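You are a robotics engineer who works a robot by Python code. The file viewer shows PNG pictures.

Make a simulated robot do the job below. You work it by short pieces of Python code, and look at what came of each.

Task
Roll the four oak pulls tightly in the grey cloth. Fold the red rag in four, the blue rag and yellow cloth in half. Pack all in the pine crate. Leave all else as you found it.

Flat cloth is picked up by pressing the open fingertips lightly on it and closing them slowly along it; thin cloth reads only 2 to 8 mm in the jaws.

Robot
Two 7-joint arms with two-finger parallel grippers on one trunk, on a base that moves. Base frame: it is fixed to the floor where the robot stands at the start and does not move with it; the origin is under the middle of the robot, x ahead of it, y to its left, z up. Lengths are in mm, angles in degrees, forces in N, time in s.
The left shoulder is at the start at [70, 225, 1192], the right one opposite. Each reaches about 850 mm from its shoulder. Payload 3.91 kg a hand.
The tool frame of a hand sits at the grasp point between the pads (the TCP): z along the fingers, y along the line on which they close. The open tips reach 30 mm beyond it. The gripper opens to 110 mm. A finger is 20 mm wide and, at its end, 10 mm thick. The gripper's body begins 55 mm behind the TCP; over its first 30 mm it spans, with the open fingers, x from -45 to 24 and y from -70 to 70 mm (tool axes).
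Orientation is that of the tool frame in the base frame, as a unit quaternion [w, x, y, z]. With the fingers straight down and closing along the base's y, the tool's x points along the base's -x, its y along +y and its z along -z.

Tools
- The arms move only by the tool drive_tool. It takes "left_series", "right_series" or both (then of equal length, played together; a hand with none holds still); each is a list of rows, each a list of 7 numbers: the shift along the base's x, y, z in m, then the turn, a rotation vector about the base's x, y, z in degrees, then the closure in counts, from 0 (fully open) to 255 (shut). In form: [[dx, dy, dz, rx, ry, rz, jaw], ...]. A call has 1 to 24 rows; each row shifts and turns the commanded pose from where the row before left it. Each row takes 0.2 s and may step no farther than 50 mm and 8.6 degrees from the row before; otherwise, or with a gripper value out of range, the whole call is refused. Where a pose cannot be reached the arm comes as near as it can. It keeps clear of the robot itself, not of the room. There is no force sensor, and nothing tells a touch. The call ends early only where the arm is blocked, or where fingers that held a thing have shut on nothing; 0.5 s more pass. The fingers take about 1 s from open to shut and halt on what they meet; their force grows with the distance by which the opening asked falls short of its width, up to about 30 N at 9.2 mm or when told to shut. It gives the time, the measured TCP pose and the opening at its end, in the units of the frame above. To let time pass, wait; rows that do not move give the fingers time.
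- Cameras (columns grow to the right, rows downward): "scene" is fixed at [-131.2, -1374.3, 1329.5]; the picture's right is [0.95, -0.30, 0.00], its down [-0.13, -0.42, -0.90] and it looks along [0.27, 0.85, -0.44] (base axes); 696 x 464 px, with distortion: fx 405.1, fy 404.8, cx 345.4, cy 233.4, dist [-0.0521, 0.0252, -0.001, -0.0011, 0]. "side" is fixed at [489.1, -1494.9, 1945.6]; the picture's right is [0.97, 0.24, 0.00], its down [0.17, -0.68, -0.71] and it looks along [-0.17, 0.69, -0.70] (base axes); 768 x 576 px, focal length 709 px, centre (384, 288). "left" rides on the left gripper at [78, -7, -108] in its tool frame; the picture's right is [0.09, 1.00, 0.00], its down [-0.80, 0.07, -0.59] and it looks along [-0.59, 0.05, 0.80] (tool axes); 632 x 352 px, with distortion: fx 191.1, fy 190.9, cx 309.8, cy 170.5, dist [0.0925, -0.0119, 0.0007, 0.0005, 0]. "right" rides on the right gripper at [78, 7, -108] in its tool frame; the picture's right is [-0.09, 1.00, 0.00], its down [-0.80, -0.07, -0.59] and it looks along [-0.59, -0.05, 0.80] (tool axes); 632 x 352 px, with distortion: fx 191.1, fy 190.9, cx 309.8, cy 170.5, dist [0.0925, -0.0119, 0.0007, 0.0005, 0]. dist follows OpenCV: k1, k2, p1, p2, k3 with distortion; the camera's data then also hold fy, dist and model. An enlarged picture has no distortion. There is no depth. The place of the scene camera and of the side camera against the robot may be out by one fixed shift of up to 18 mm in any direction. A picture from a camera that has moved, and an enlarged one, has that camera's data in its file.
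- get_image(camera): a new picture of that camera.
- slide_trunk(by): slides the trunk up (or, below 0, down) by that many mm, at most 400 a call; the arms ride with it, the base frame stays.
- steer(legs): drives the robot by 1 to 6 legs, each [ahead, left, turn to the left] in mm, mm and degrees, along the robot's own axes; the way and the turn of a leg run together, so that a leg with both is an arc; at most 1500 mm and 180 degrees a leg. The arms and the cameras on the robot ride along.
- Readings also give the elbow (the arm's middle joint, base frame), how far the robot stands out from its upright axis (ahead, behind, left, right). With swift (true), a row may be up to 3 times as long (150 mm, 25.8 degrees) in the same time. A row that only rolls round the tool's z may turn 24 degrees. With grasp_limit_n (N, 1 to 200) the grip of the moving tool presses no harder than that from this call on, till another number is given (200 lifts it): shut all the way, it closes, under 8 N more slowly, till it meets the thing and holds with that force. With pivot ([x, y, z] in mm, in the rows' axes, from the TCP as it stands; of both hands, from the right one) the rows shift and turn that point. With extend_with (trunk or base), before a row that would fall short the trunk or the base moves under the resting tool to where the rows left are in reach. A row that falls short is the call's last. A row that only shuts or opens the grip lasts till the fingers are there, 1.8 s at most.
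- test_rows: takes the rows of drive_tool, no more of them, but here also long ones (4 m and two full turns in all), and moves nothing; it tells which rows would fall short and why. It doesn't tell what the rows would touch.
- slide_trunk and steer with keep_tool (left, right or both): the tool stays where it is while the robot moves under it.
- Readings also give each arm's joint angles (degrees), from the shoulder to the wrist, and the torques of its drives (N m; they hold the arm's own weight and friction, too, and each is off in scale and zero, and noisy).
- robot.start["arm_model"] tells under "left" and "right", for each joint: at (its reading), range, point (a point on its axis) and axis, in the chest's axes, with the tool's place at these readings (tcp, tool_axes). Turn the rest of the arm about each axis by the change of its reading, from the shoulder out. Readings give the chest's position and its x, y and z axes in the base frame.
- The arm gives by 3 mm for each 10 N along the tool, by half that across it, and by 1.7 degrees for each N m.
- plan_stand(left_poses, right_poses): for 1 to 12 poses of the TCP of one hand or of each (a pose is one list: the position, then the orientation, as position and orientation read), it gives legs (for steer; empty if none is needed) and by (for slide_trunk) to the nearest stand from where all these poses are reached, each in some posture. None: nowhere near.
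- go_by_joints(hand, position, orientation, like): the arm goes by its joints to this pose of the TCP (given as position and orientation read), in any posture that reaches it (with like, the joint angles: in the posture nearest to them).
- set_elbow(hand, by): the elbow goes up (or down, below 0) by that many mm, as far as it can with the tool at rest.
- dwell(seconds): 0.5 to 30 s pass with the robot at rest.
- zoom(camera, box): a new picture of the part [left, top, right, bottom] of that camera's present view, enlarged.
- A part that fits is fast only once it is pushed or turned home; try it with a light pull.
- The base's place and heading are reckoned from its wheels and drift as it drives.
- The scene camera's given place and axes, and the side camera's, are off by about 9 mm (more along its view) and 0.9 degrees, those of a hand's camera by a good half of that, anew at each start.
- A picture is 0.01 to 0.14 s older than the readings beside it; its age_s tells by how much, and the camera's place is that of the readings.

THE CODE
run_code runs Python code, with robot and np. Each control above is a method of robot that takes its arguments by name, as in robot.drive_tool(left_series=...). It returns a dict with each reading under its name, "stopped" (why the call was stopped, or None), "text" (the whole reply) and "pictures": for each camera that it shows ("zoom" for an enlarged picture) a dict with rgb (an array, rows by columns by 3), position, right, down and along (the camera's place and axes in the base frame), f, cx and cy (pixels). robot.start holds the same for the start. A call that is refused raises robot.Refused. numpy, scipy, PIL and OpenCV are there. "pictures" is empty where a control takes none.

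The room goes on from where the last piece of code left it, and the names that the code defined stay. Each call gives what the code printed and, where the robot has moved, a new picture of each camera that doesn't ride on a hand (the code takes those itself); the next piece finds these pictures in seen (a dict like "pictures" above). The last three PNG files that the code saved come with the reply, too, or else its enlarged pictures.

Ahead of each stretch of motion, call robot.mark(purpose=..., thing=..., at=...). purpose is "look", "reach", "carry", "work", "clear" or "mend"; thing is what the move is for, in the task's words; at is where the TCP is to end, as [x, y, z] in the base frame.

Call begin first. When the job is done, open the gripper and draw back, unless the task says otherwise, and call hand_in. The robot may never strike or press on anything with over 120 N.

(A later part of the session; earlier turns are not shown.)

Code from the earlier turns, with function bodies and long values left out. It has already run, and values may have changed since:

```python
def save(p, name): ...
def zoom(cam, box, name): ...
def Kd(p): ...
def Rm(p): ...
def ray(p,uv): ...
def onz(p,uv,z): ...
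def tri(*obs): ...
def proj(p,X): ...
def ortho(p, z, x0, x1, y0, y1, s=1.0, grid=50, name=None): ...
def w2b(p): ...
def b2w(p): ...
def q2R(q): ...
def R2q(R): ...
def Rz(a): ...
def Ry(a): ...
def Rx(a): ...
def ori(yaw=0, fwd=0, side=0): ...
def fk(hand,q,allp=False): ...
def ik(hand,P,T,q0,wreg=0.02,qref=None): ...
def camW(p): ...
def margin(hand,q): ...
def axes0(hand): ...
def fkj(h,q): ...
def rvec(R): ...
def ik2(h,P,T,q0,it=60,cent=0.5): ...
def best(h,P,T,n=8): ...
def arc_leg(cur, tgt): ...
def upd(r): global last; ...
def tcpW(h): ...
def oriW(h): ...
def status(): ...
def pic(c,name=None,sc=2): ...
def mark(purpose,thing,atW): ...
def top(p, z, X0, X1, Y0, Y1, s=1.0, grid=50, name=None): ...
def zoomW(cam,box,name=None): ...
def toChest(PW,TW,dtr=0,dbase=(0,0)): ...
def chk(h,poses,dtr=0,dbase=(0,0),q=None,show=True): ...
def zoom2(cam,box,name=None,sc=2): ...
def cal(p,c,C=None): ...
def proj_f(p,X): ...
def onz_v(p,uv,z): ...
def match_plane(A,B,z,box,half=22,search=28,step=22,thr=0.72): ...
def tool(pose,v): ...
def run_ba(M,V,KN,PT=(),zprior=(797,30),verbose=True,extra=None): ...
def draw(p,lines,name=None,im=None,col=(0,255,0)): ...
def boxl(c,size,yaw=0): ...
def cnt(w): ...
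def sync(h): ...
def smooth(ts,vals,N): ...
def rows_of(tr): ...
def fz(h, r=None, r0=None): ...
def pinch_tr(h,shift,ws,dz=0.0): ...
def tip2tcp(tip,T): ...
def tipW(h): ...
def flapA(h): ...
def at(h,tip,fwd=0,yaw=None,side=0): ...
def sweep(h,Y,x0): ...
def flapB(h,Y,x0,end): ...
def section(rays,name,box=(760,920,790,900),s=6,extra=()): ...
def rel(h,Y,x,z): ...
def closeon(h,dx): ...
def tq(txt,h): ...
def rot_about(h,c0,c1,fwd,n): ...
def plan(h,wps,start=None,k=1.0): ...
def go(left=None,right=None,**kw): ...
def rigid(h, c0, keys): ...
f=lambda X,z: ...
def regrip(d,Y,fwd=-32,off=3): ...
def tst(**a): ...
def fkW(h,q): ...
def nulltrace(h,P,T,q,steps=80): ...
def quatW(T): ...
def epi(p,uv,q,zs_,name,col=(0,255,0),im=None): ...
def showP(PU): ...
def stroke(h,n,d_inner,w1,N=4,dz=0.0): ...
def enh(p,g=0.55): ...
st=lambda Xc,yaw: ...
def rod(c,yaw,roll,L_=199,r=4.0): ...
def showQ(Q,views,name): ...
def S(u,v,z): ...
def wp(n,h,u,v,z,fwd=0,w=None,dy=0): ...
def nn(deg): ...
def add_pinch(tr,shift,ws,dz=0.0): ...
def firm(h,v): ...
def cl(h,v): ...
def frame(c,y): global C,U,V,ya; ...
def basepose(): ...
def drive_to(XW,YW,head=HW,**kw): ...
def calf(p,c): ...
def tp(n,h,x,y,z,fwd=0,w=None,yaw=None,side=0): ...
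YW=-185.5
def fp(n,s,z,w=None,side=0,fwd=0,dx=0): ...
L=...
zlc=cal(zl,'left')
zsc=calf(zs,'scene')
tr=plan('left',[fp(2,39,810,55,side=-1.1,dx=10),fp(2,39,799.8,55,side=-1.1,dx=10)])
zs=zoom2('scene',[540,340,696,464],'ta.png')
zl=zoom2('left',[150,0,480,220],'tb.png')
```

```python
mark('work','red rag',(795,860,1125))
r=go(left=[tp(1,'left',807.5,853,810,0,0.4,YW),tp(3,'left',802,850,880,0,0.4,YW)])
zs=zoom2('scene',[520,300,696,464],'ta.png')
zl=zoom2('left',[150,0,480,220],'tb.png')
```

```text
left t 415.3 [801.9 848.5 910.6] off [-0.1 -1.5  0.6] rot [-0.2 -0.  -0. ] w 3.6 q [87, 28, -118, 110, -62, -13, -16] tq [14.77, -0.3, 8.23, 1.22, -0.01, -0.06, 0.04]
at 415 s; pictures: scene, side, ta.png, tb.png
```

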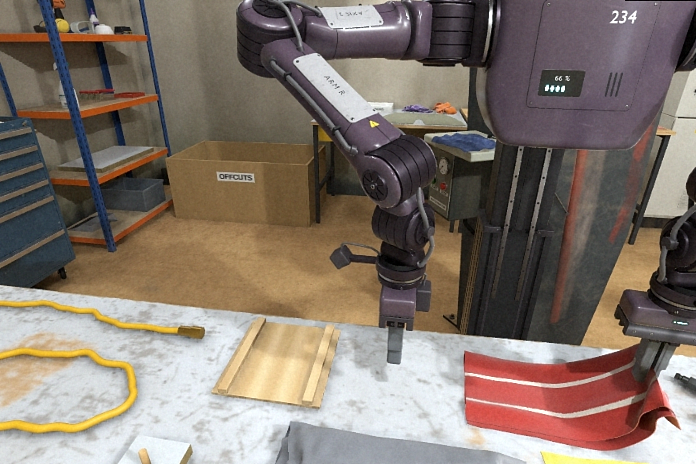

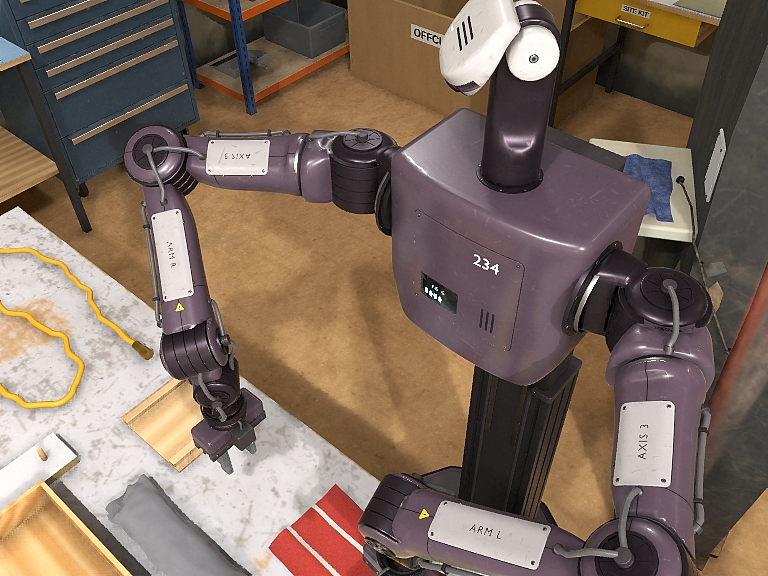

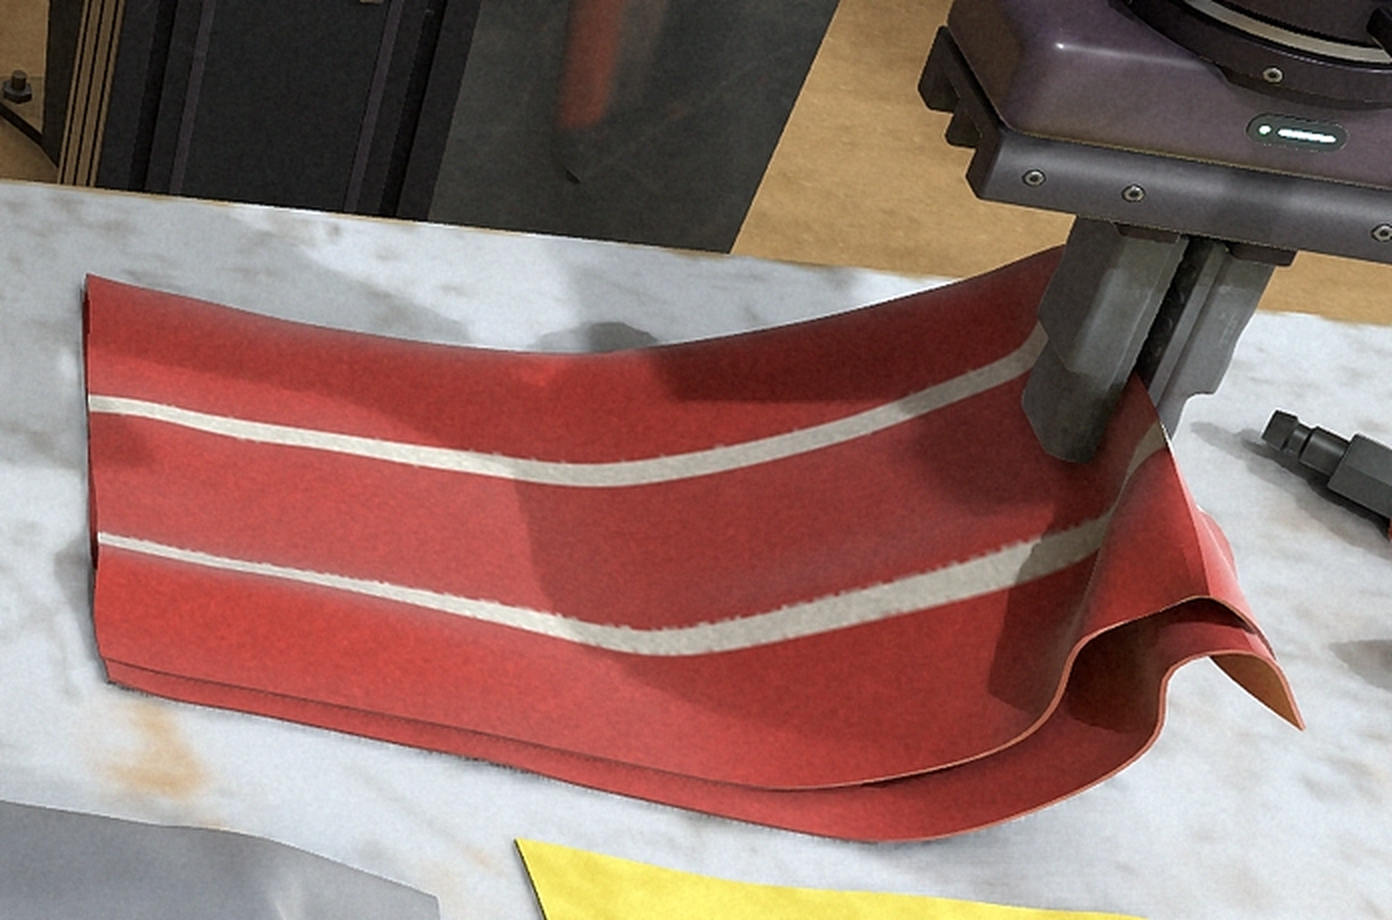

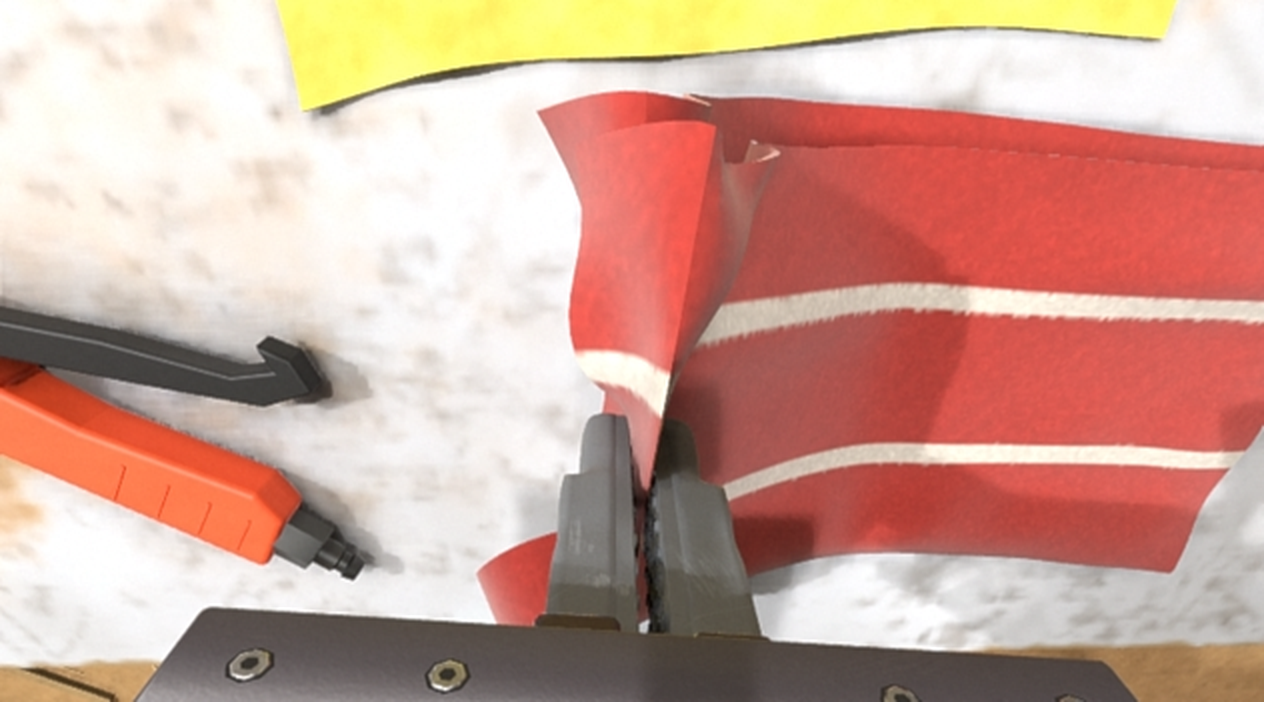

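```python
L=[tp(4,'left',795,852,1010,4,0.4,-182),tp(3,'left',790,862,1088,6,0.4,-180)]
print(tst(left=L))
r=go(left=L)
zs=zoom2('scene',[500,180,696,440],'ta.png')
pl=pic('left','tb.png')
z2=zoom2('side',[300,420,520,576],'tc.png')
```

```text
every row is in reach
left t 417.2 [ 786.8  860.8 1118.4] off [-0.1 -1.2  0.6] rot [-0.  -0.1 -0. ] w 3.6 q [121, 36, -110, 134, -72, 11, 6] tq [12.11, -0.28, 7.79, -2.9, -0.08, -0.21, 0.09]
at 419 s; pictures: scene, side, ta.png, tb.png, tc.png
```

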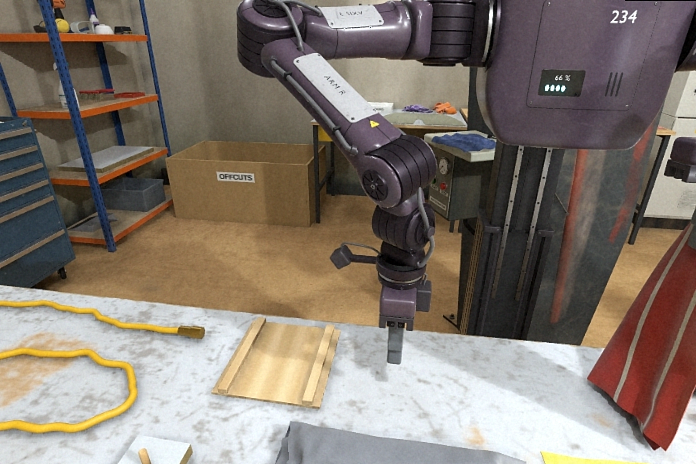

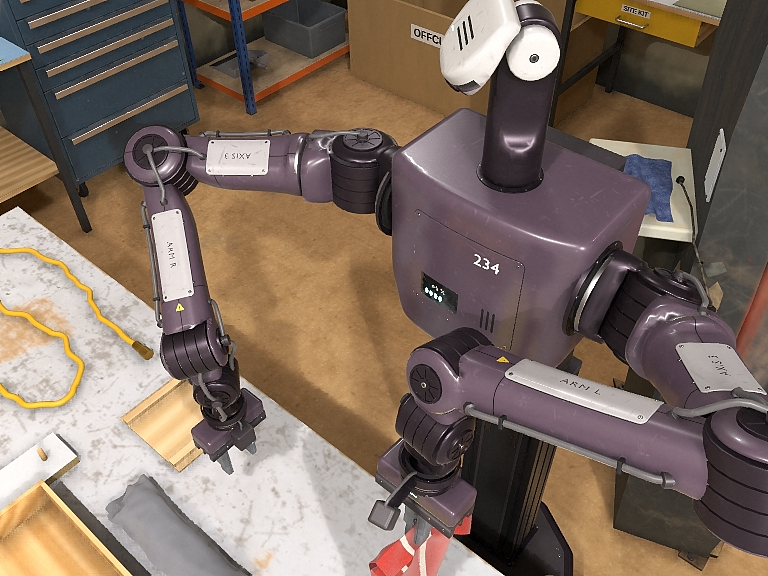

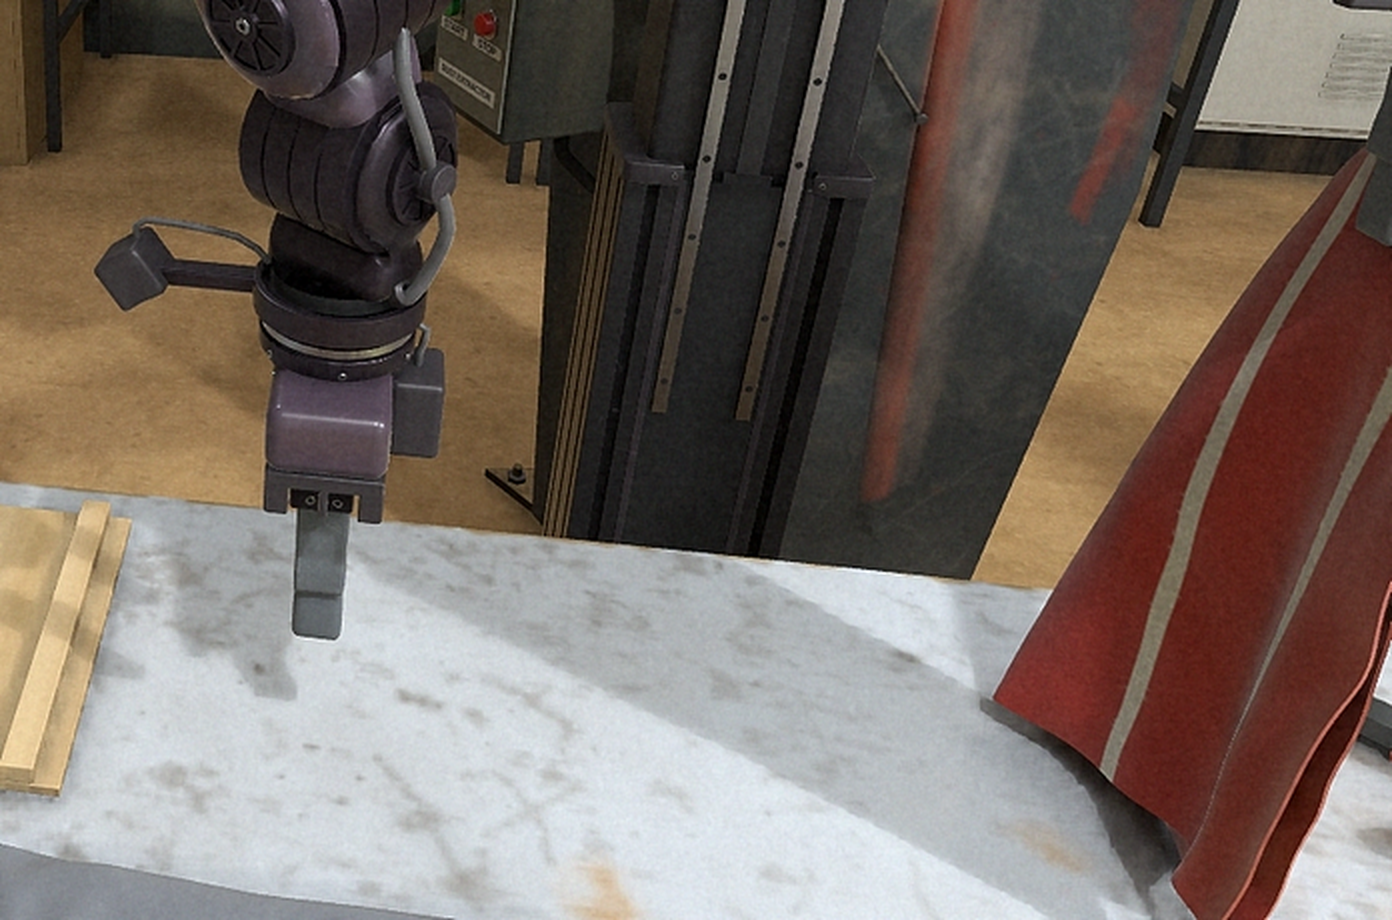

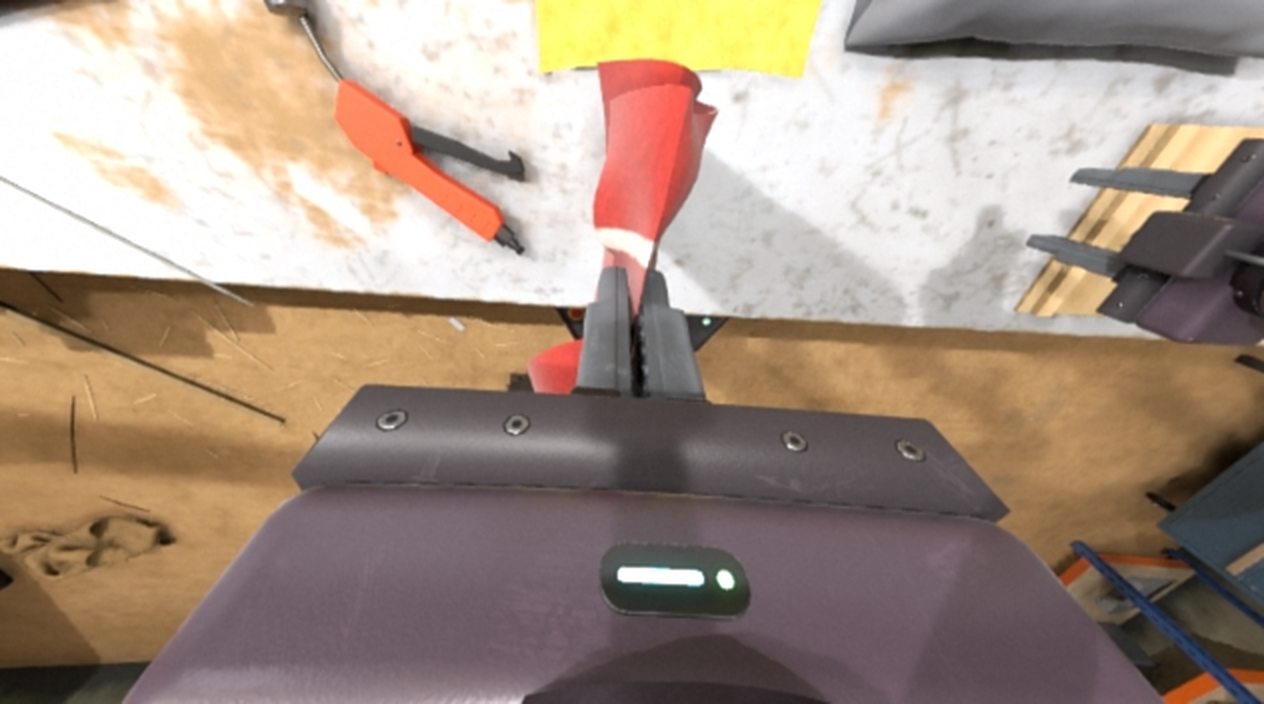

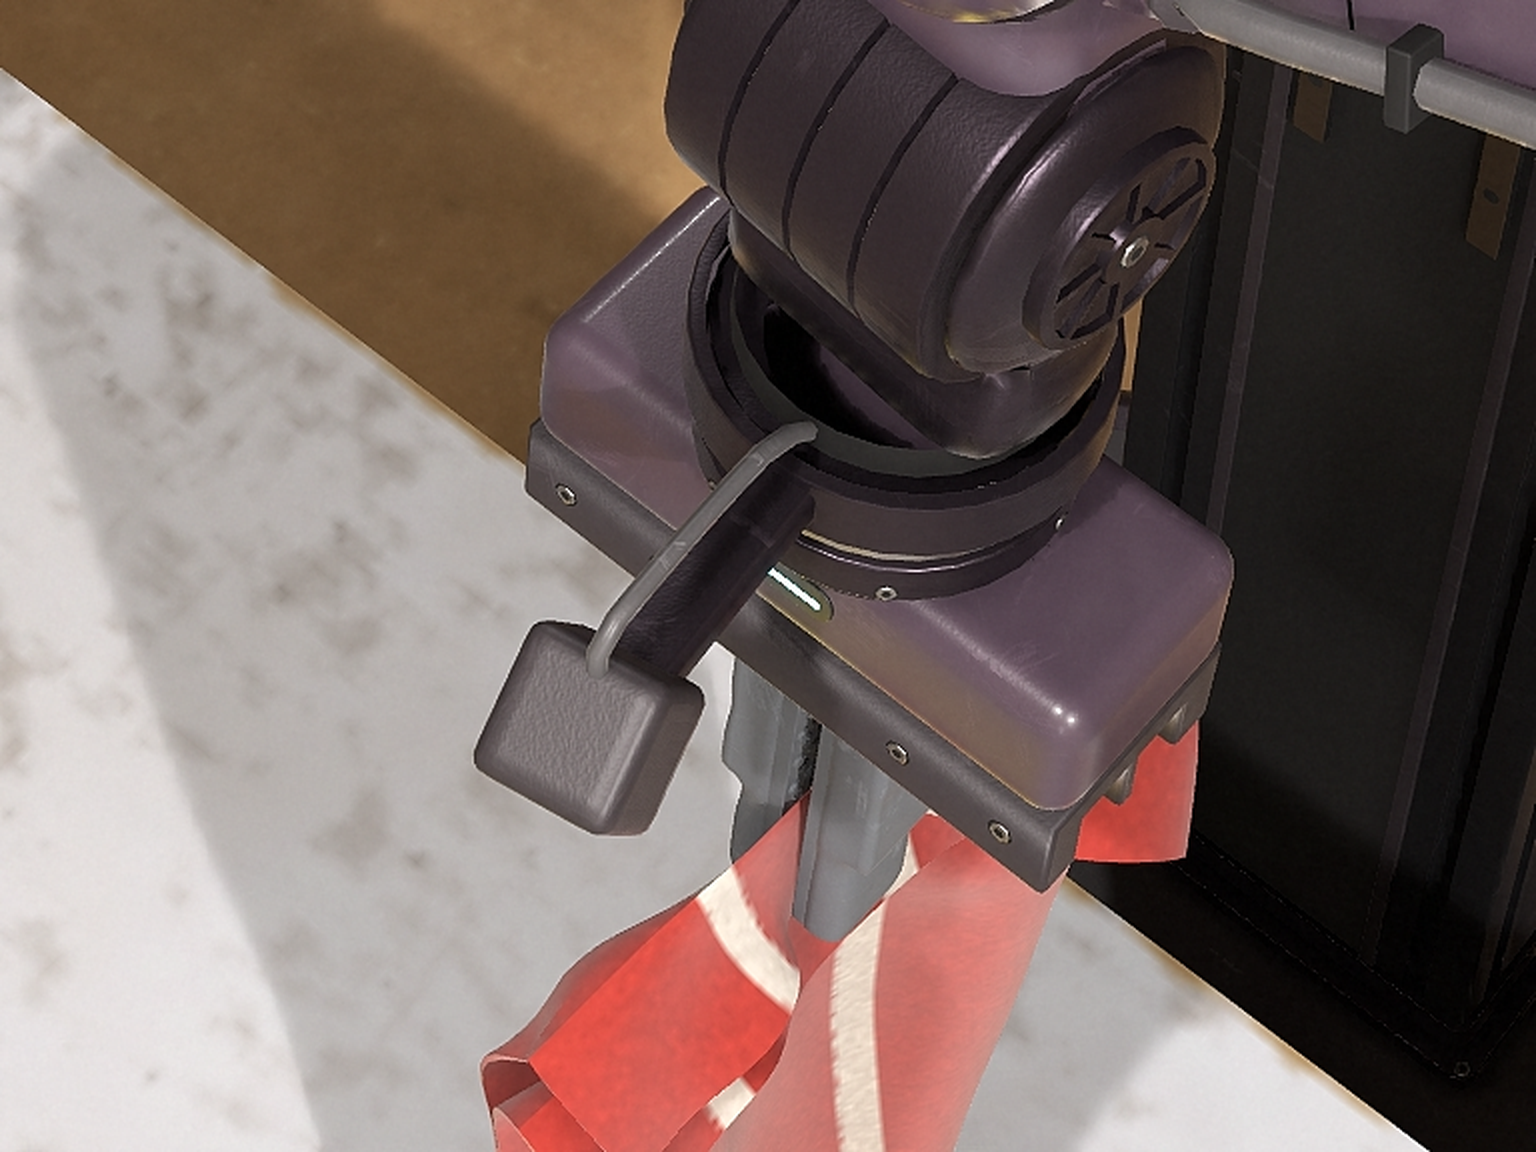

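```python
zs=zoom2('scene',[560,330,696,464],'ta.png');zsc=calf(zs,'scene')
pr=pic('right','tb.png')
s0=calf(pic('scene'),'scene')
for uv in [(587,378),(667,449),(641,430)]:
    print(uv,[onz(s0,uv,z).round() for z in (805,812)])
```

```text
(587, 378) [array([730., 812., 805.]), array([737., 808., 812.])]
(667, 449) [array([853., 876., 805.]), array([859., 871., 812.])]
(641, 430) [array([826., 855., 805.]), array([832., 850., 812.])]
at 419 s; pictures: ta.png, tb.png
```

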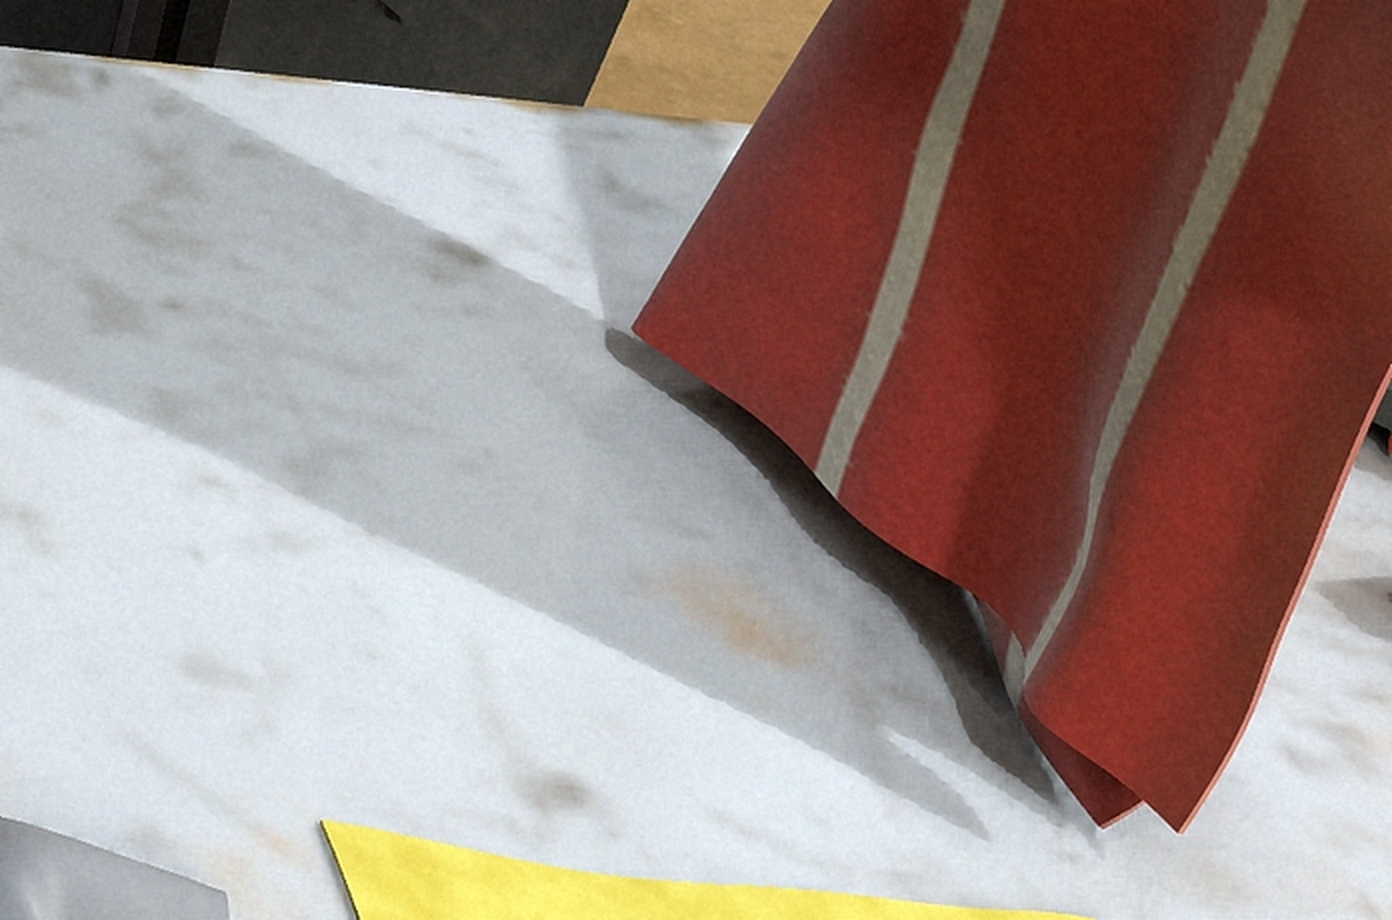

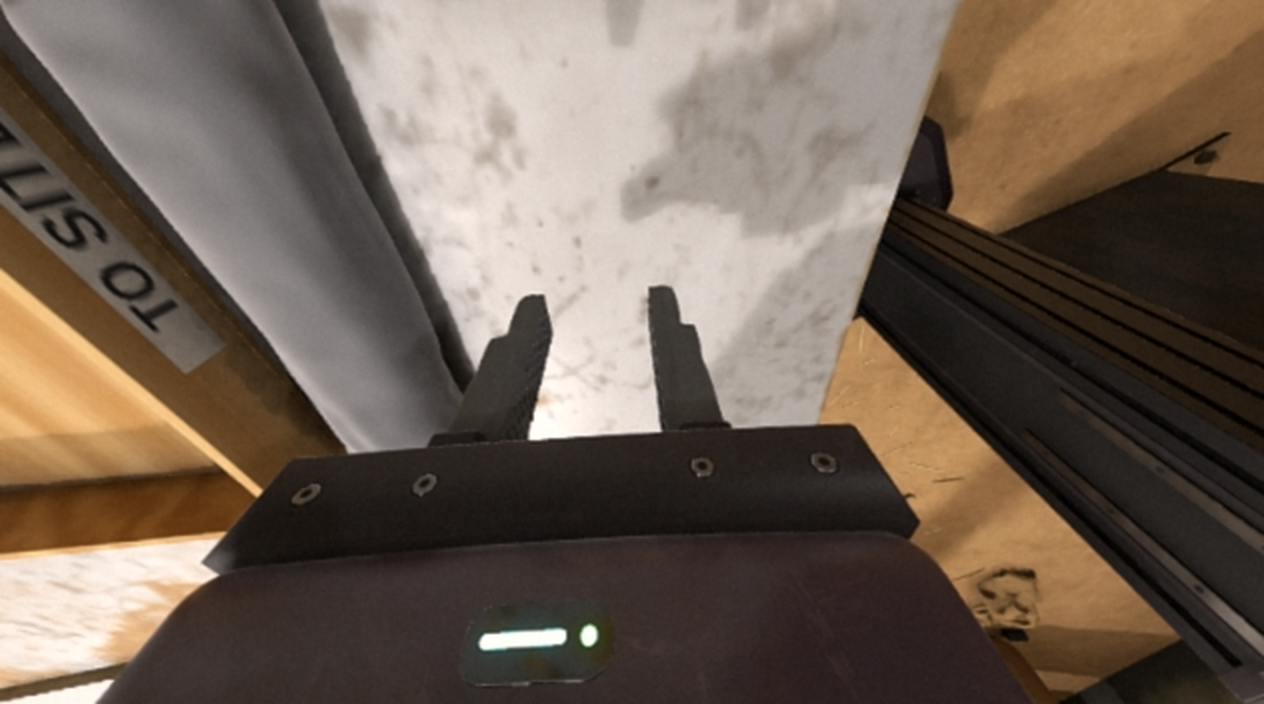

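```python
pts=[(2,835,1076,5,0),(2,790,1056,4,-2),(2,738,1020,2,-5),(2,688,972,0,-9),(2,642,922,0,-13)]
L=[tp(n,'left',788,y,z,f,0.4,-180,sd) for n,y,z,f,sd in pts]
print(tst(left=L))
mark('work','red rag',L[-1][1])
r=go(left=L)
zs=zoom2('scene',[440,250,696,464],'ta.png')
pl=pic('left','tb.png')
```

```text
every row is in reach
left t 421.9 [787.8 647.3 951.6] off [-0.2 -1.4  0.4] rot [ 0.3  0.  -0.1] w 3.6 q [93, 0, -117, 99, -50, -3, 7] tq [15.29, -0.31, 8.97, -0.38, 0.43, -0.13, 0.11]
at 423 s; pictures: scene, side, ta.png, tb.png
```

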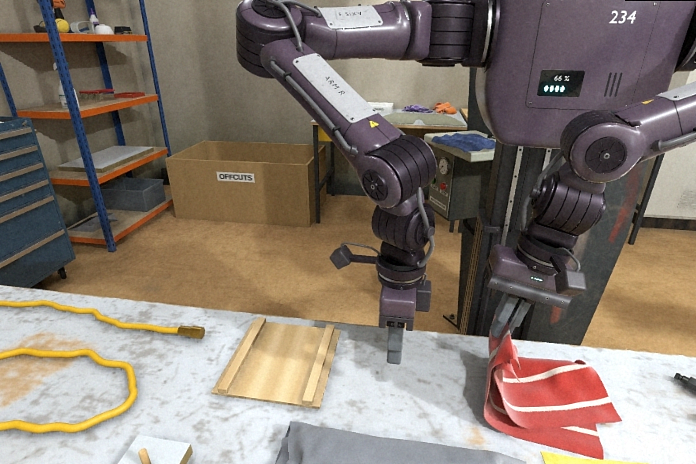

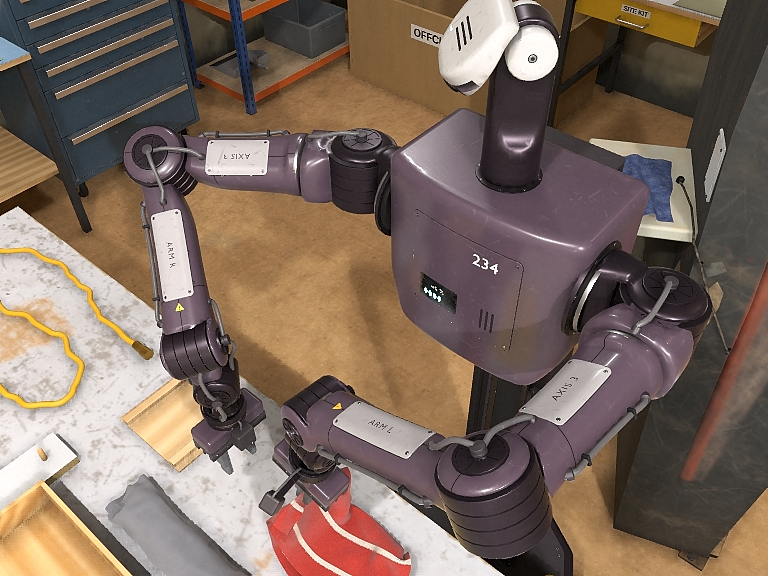

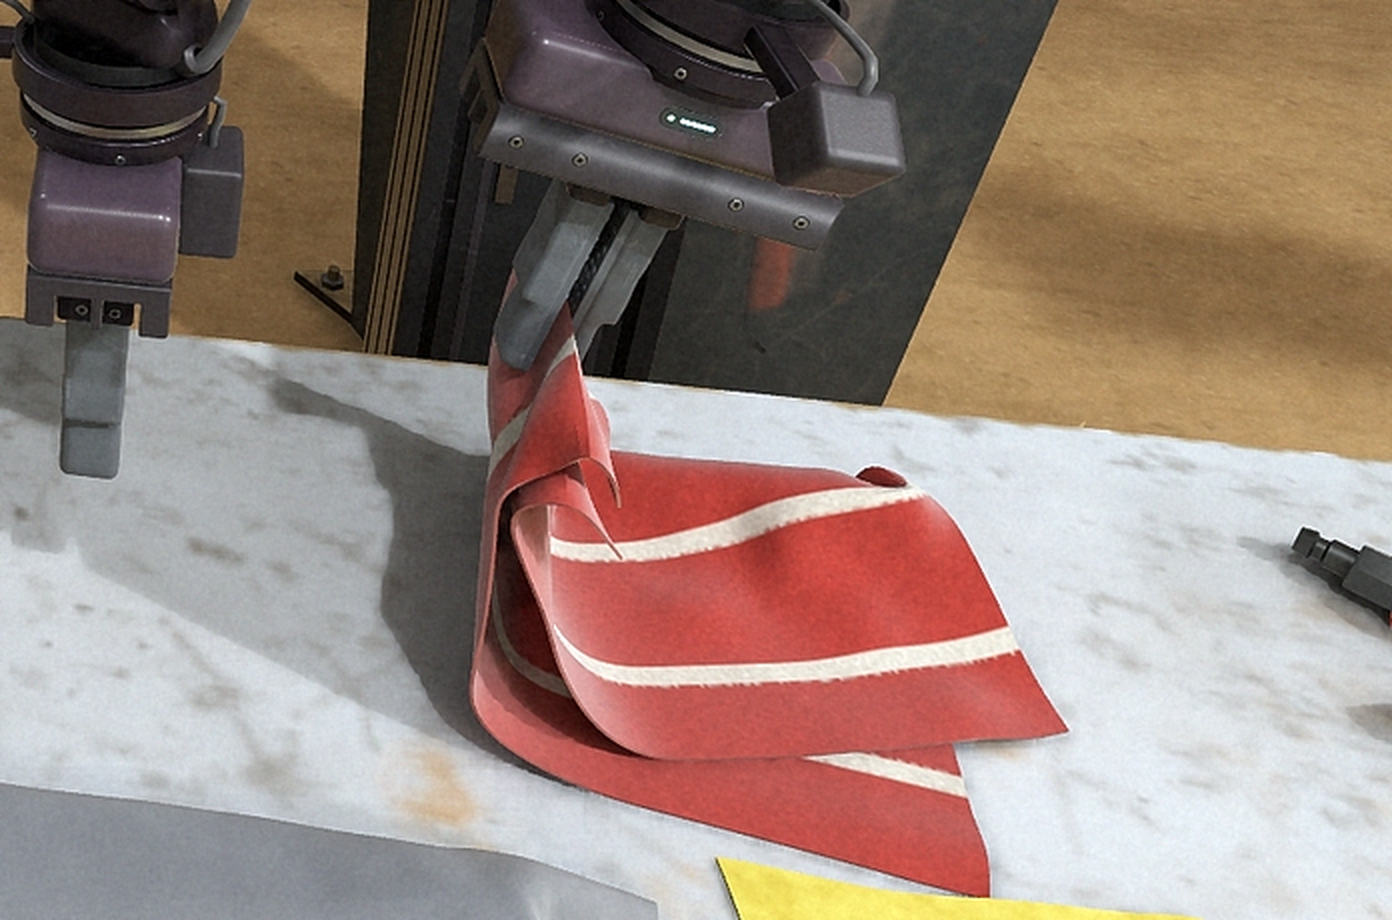

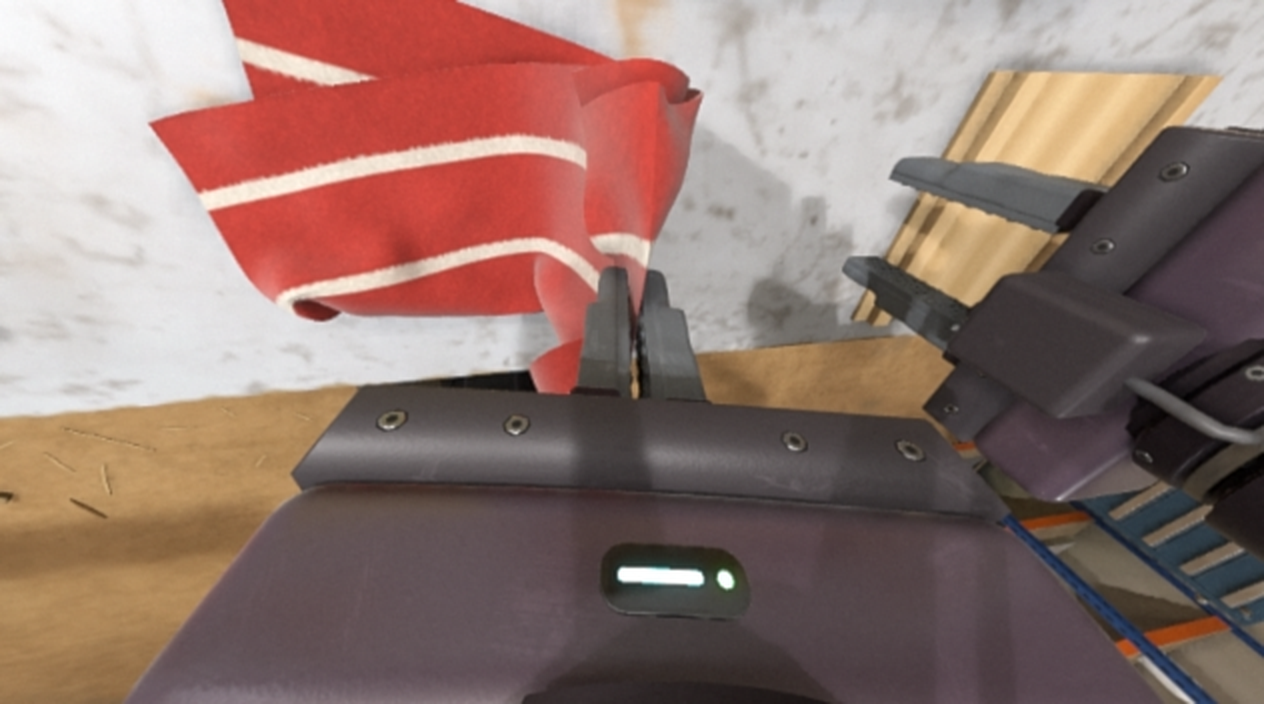

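```python
L=[tp(2,'left',785,690,985,0,0.4,-176,-8),tp(3,'left',775,765,1075,2,0.4,-160,-3),tp(4,'left',755,830,1112,0,0.4,-130,0),tp(5,'left',725,850,1112,-10,0.4,-92,0)]
print(tst(left=L))
L2=[tp(4,'left',625,850,1105,-33,0.4,-90),tp(3,'left',610,850,1030,-36,0.4,-90),tp(3,'left',720,840,1020,-15,0.4,-90),tp(3,'left',860,830,925,10,0.4,-90),tp(3,'left',735,830,808,0,0.4,-90)]
chk('left',[(x[1],x[2]) for x in L+L2])
mark('mend','red rag',L[-1][1])
r=go(left=L)
zs=zoom2('scene',[500,160,696,420],'ta.png')
pl=pic('left','tb.png')
```

```text
every row is in reach
left [ 785.  694. 1015.] err 0 worst 0 margin 20 [  97.    8. -108.  108.  -64.    0.   13.] elbow [365. 251.  31.]
left [ 774.  767. 1105.] err 0 worst 0 margin 19 [ 118.   18. -108.  124.  -65.   14.   35.] elbow [327. 302. 131.]
left [ 755.  830. 1142.] err 0 worst 0 margin 11 [ 127.   29. -109.  133.  -68.   23.   63.] elbow [288. 357. 158.]
left [ 730.  850. 1142.] err 0 worst 0 margin 11 [ 126.   34. -110.  133.  -69.   32.   97.] elbow [282. 379. 146.]
left [ 641.  850. 1130.] err 0 worst 0 margin 8 [ 116.   35. -108.  136.  -66.   45.  103.] elbow [299. 386. 106.]
left [ 628.  850. 1054.] err 0 worst 0 margin 12 [ 101.   32. -113.  132.  -66.   32.   98.] elbow [326. 373.  45.]
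left [ 728.  840. 1049.] err 0 worst 0 margin 17 [ 108.   29. -114.  126.  -67.   19.   95.] elbow [327. 357.  77.]
left [855. 830. 955.] err 0 worst 0 margin 18 [  90.   26. -114.  108.  -66.  -17.   81.] elbow [345. 341.  -6.]
left [735. 830. 838.] err 0 worst 0 margin 19 [  63.   28. -109.  106.  -65.  -31.   75.] elbow [ 309.  350. -129.]
left t 426.5 [ 729.8  847.6 1142.1] off [-0.4 -2.4  0.6] rot [ 0.2  0.2 -0.2] w 3.2 q [122, 34, -106, 133, -72, 31, 97] tq [12.84, 0.7, 7.92, -3.03, -0.04, 0.25, 0.13]
at 429 s; pictures: scene, side, ta.png, tb.png
```

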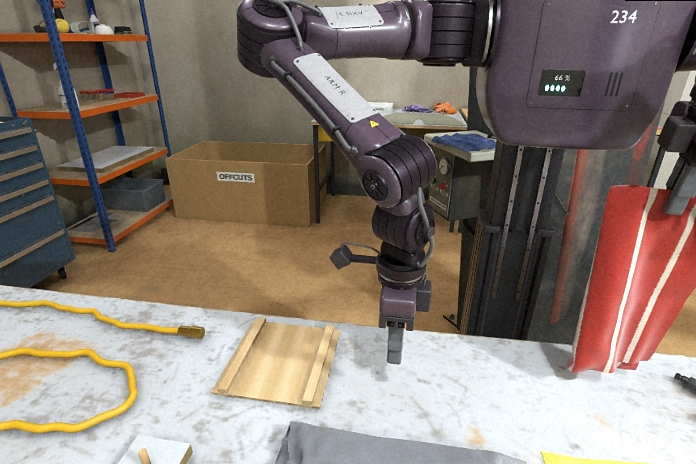

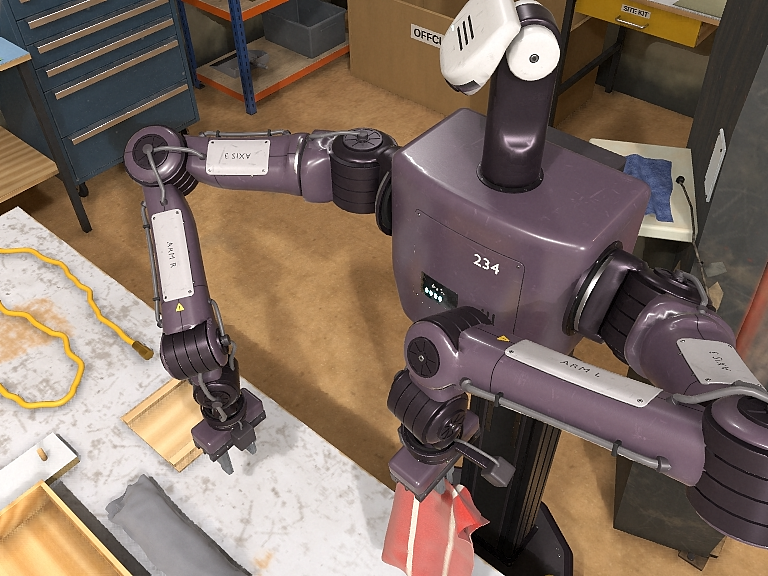

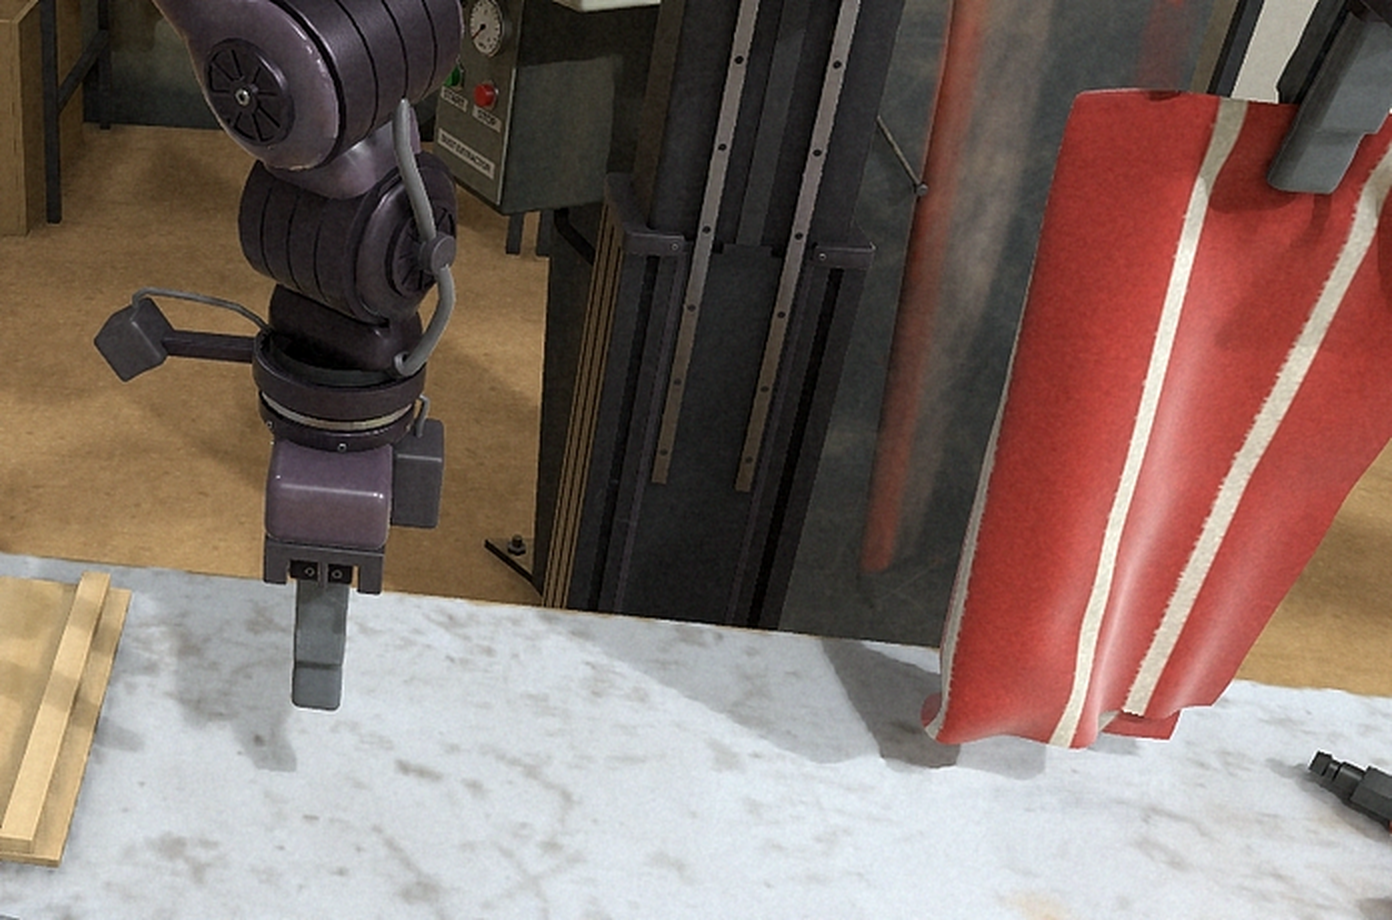

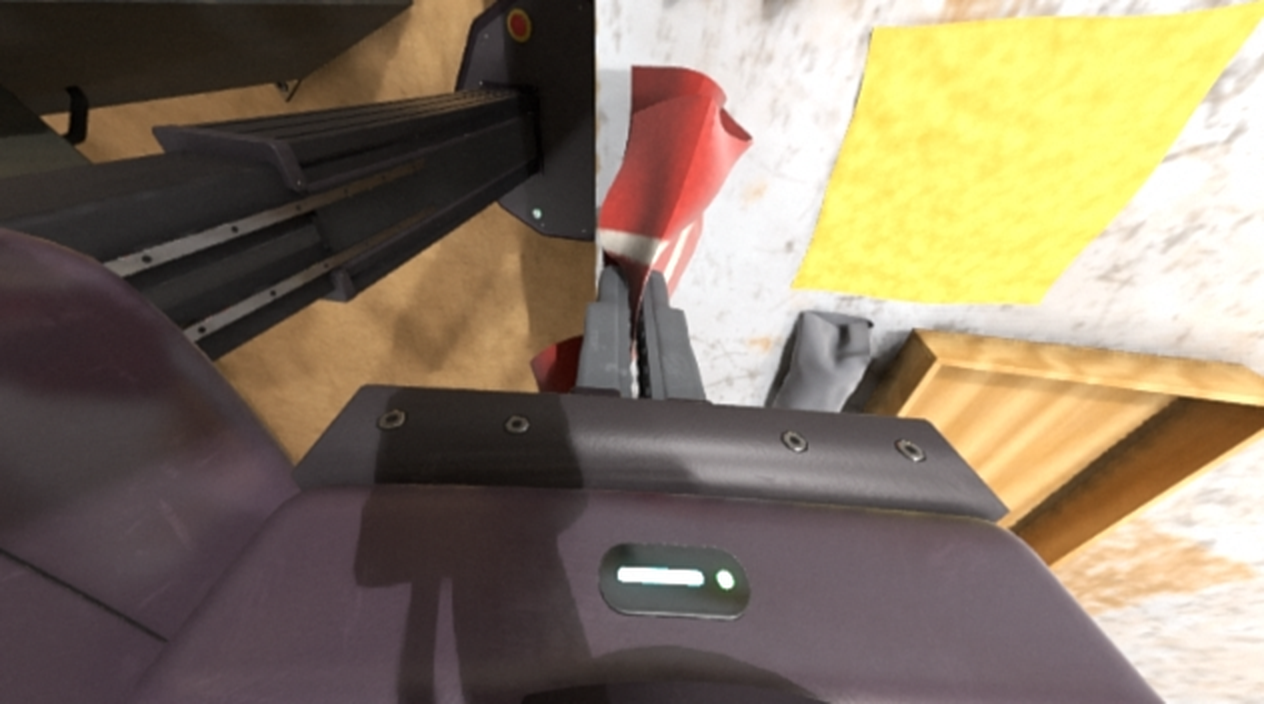

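```python
zs=zoom2('scene',[555,290,675,390],'ta.png');zsc=calf(zs,'scene')
zl=zoom2('left',[270,10,400,160],'tb.png');zlc=cal(zl,'left')
z2=zoom2('side',[360,470,510,576],'tc.png')
```

```text
at 434 s; pictures: ta.png, tb.png, tc.png
```

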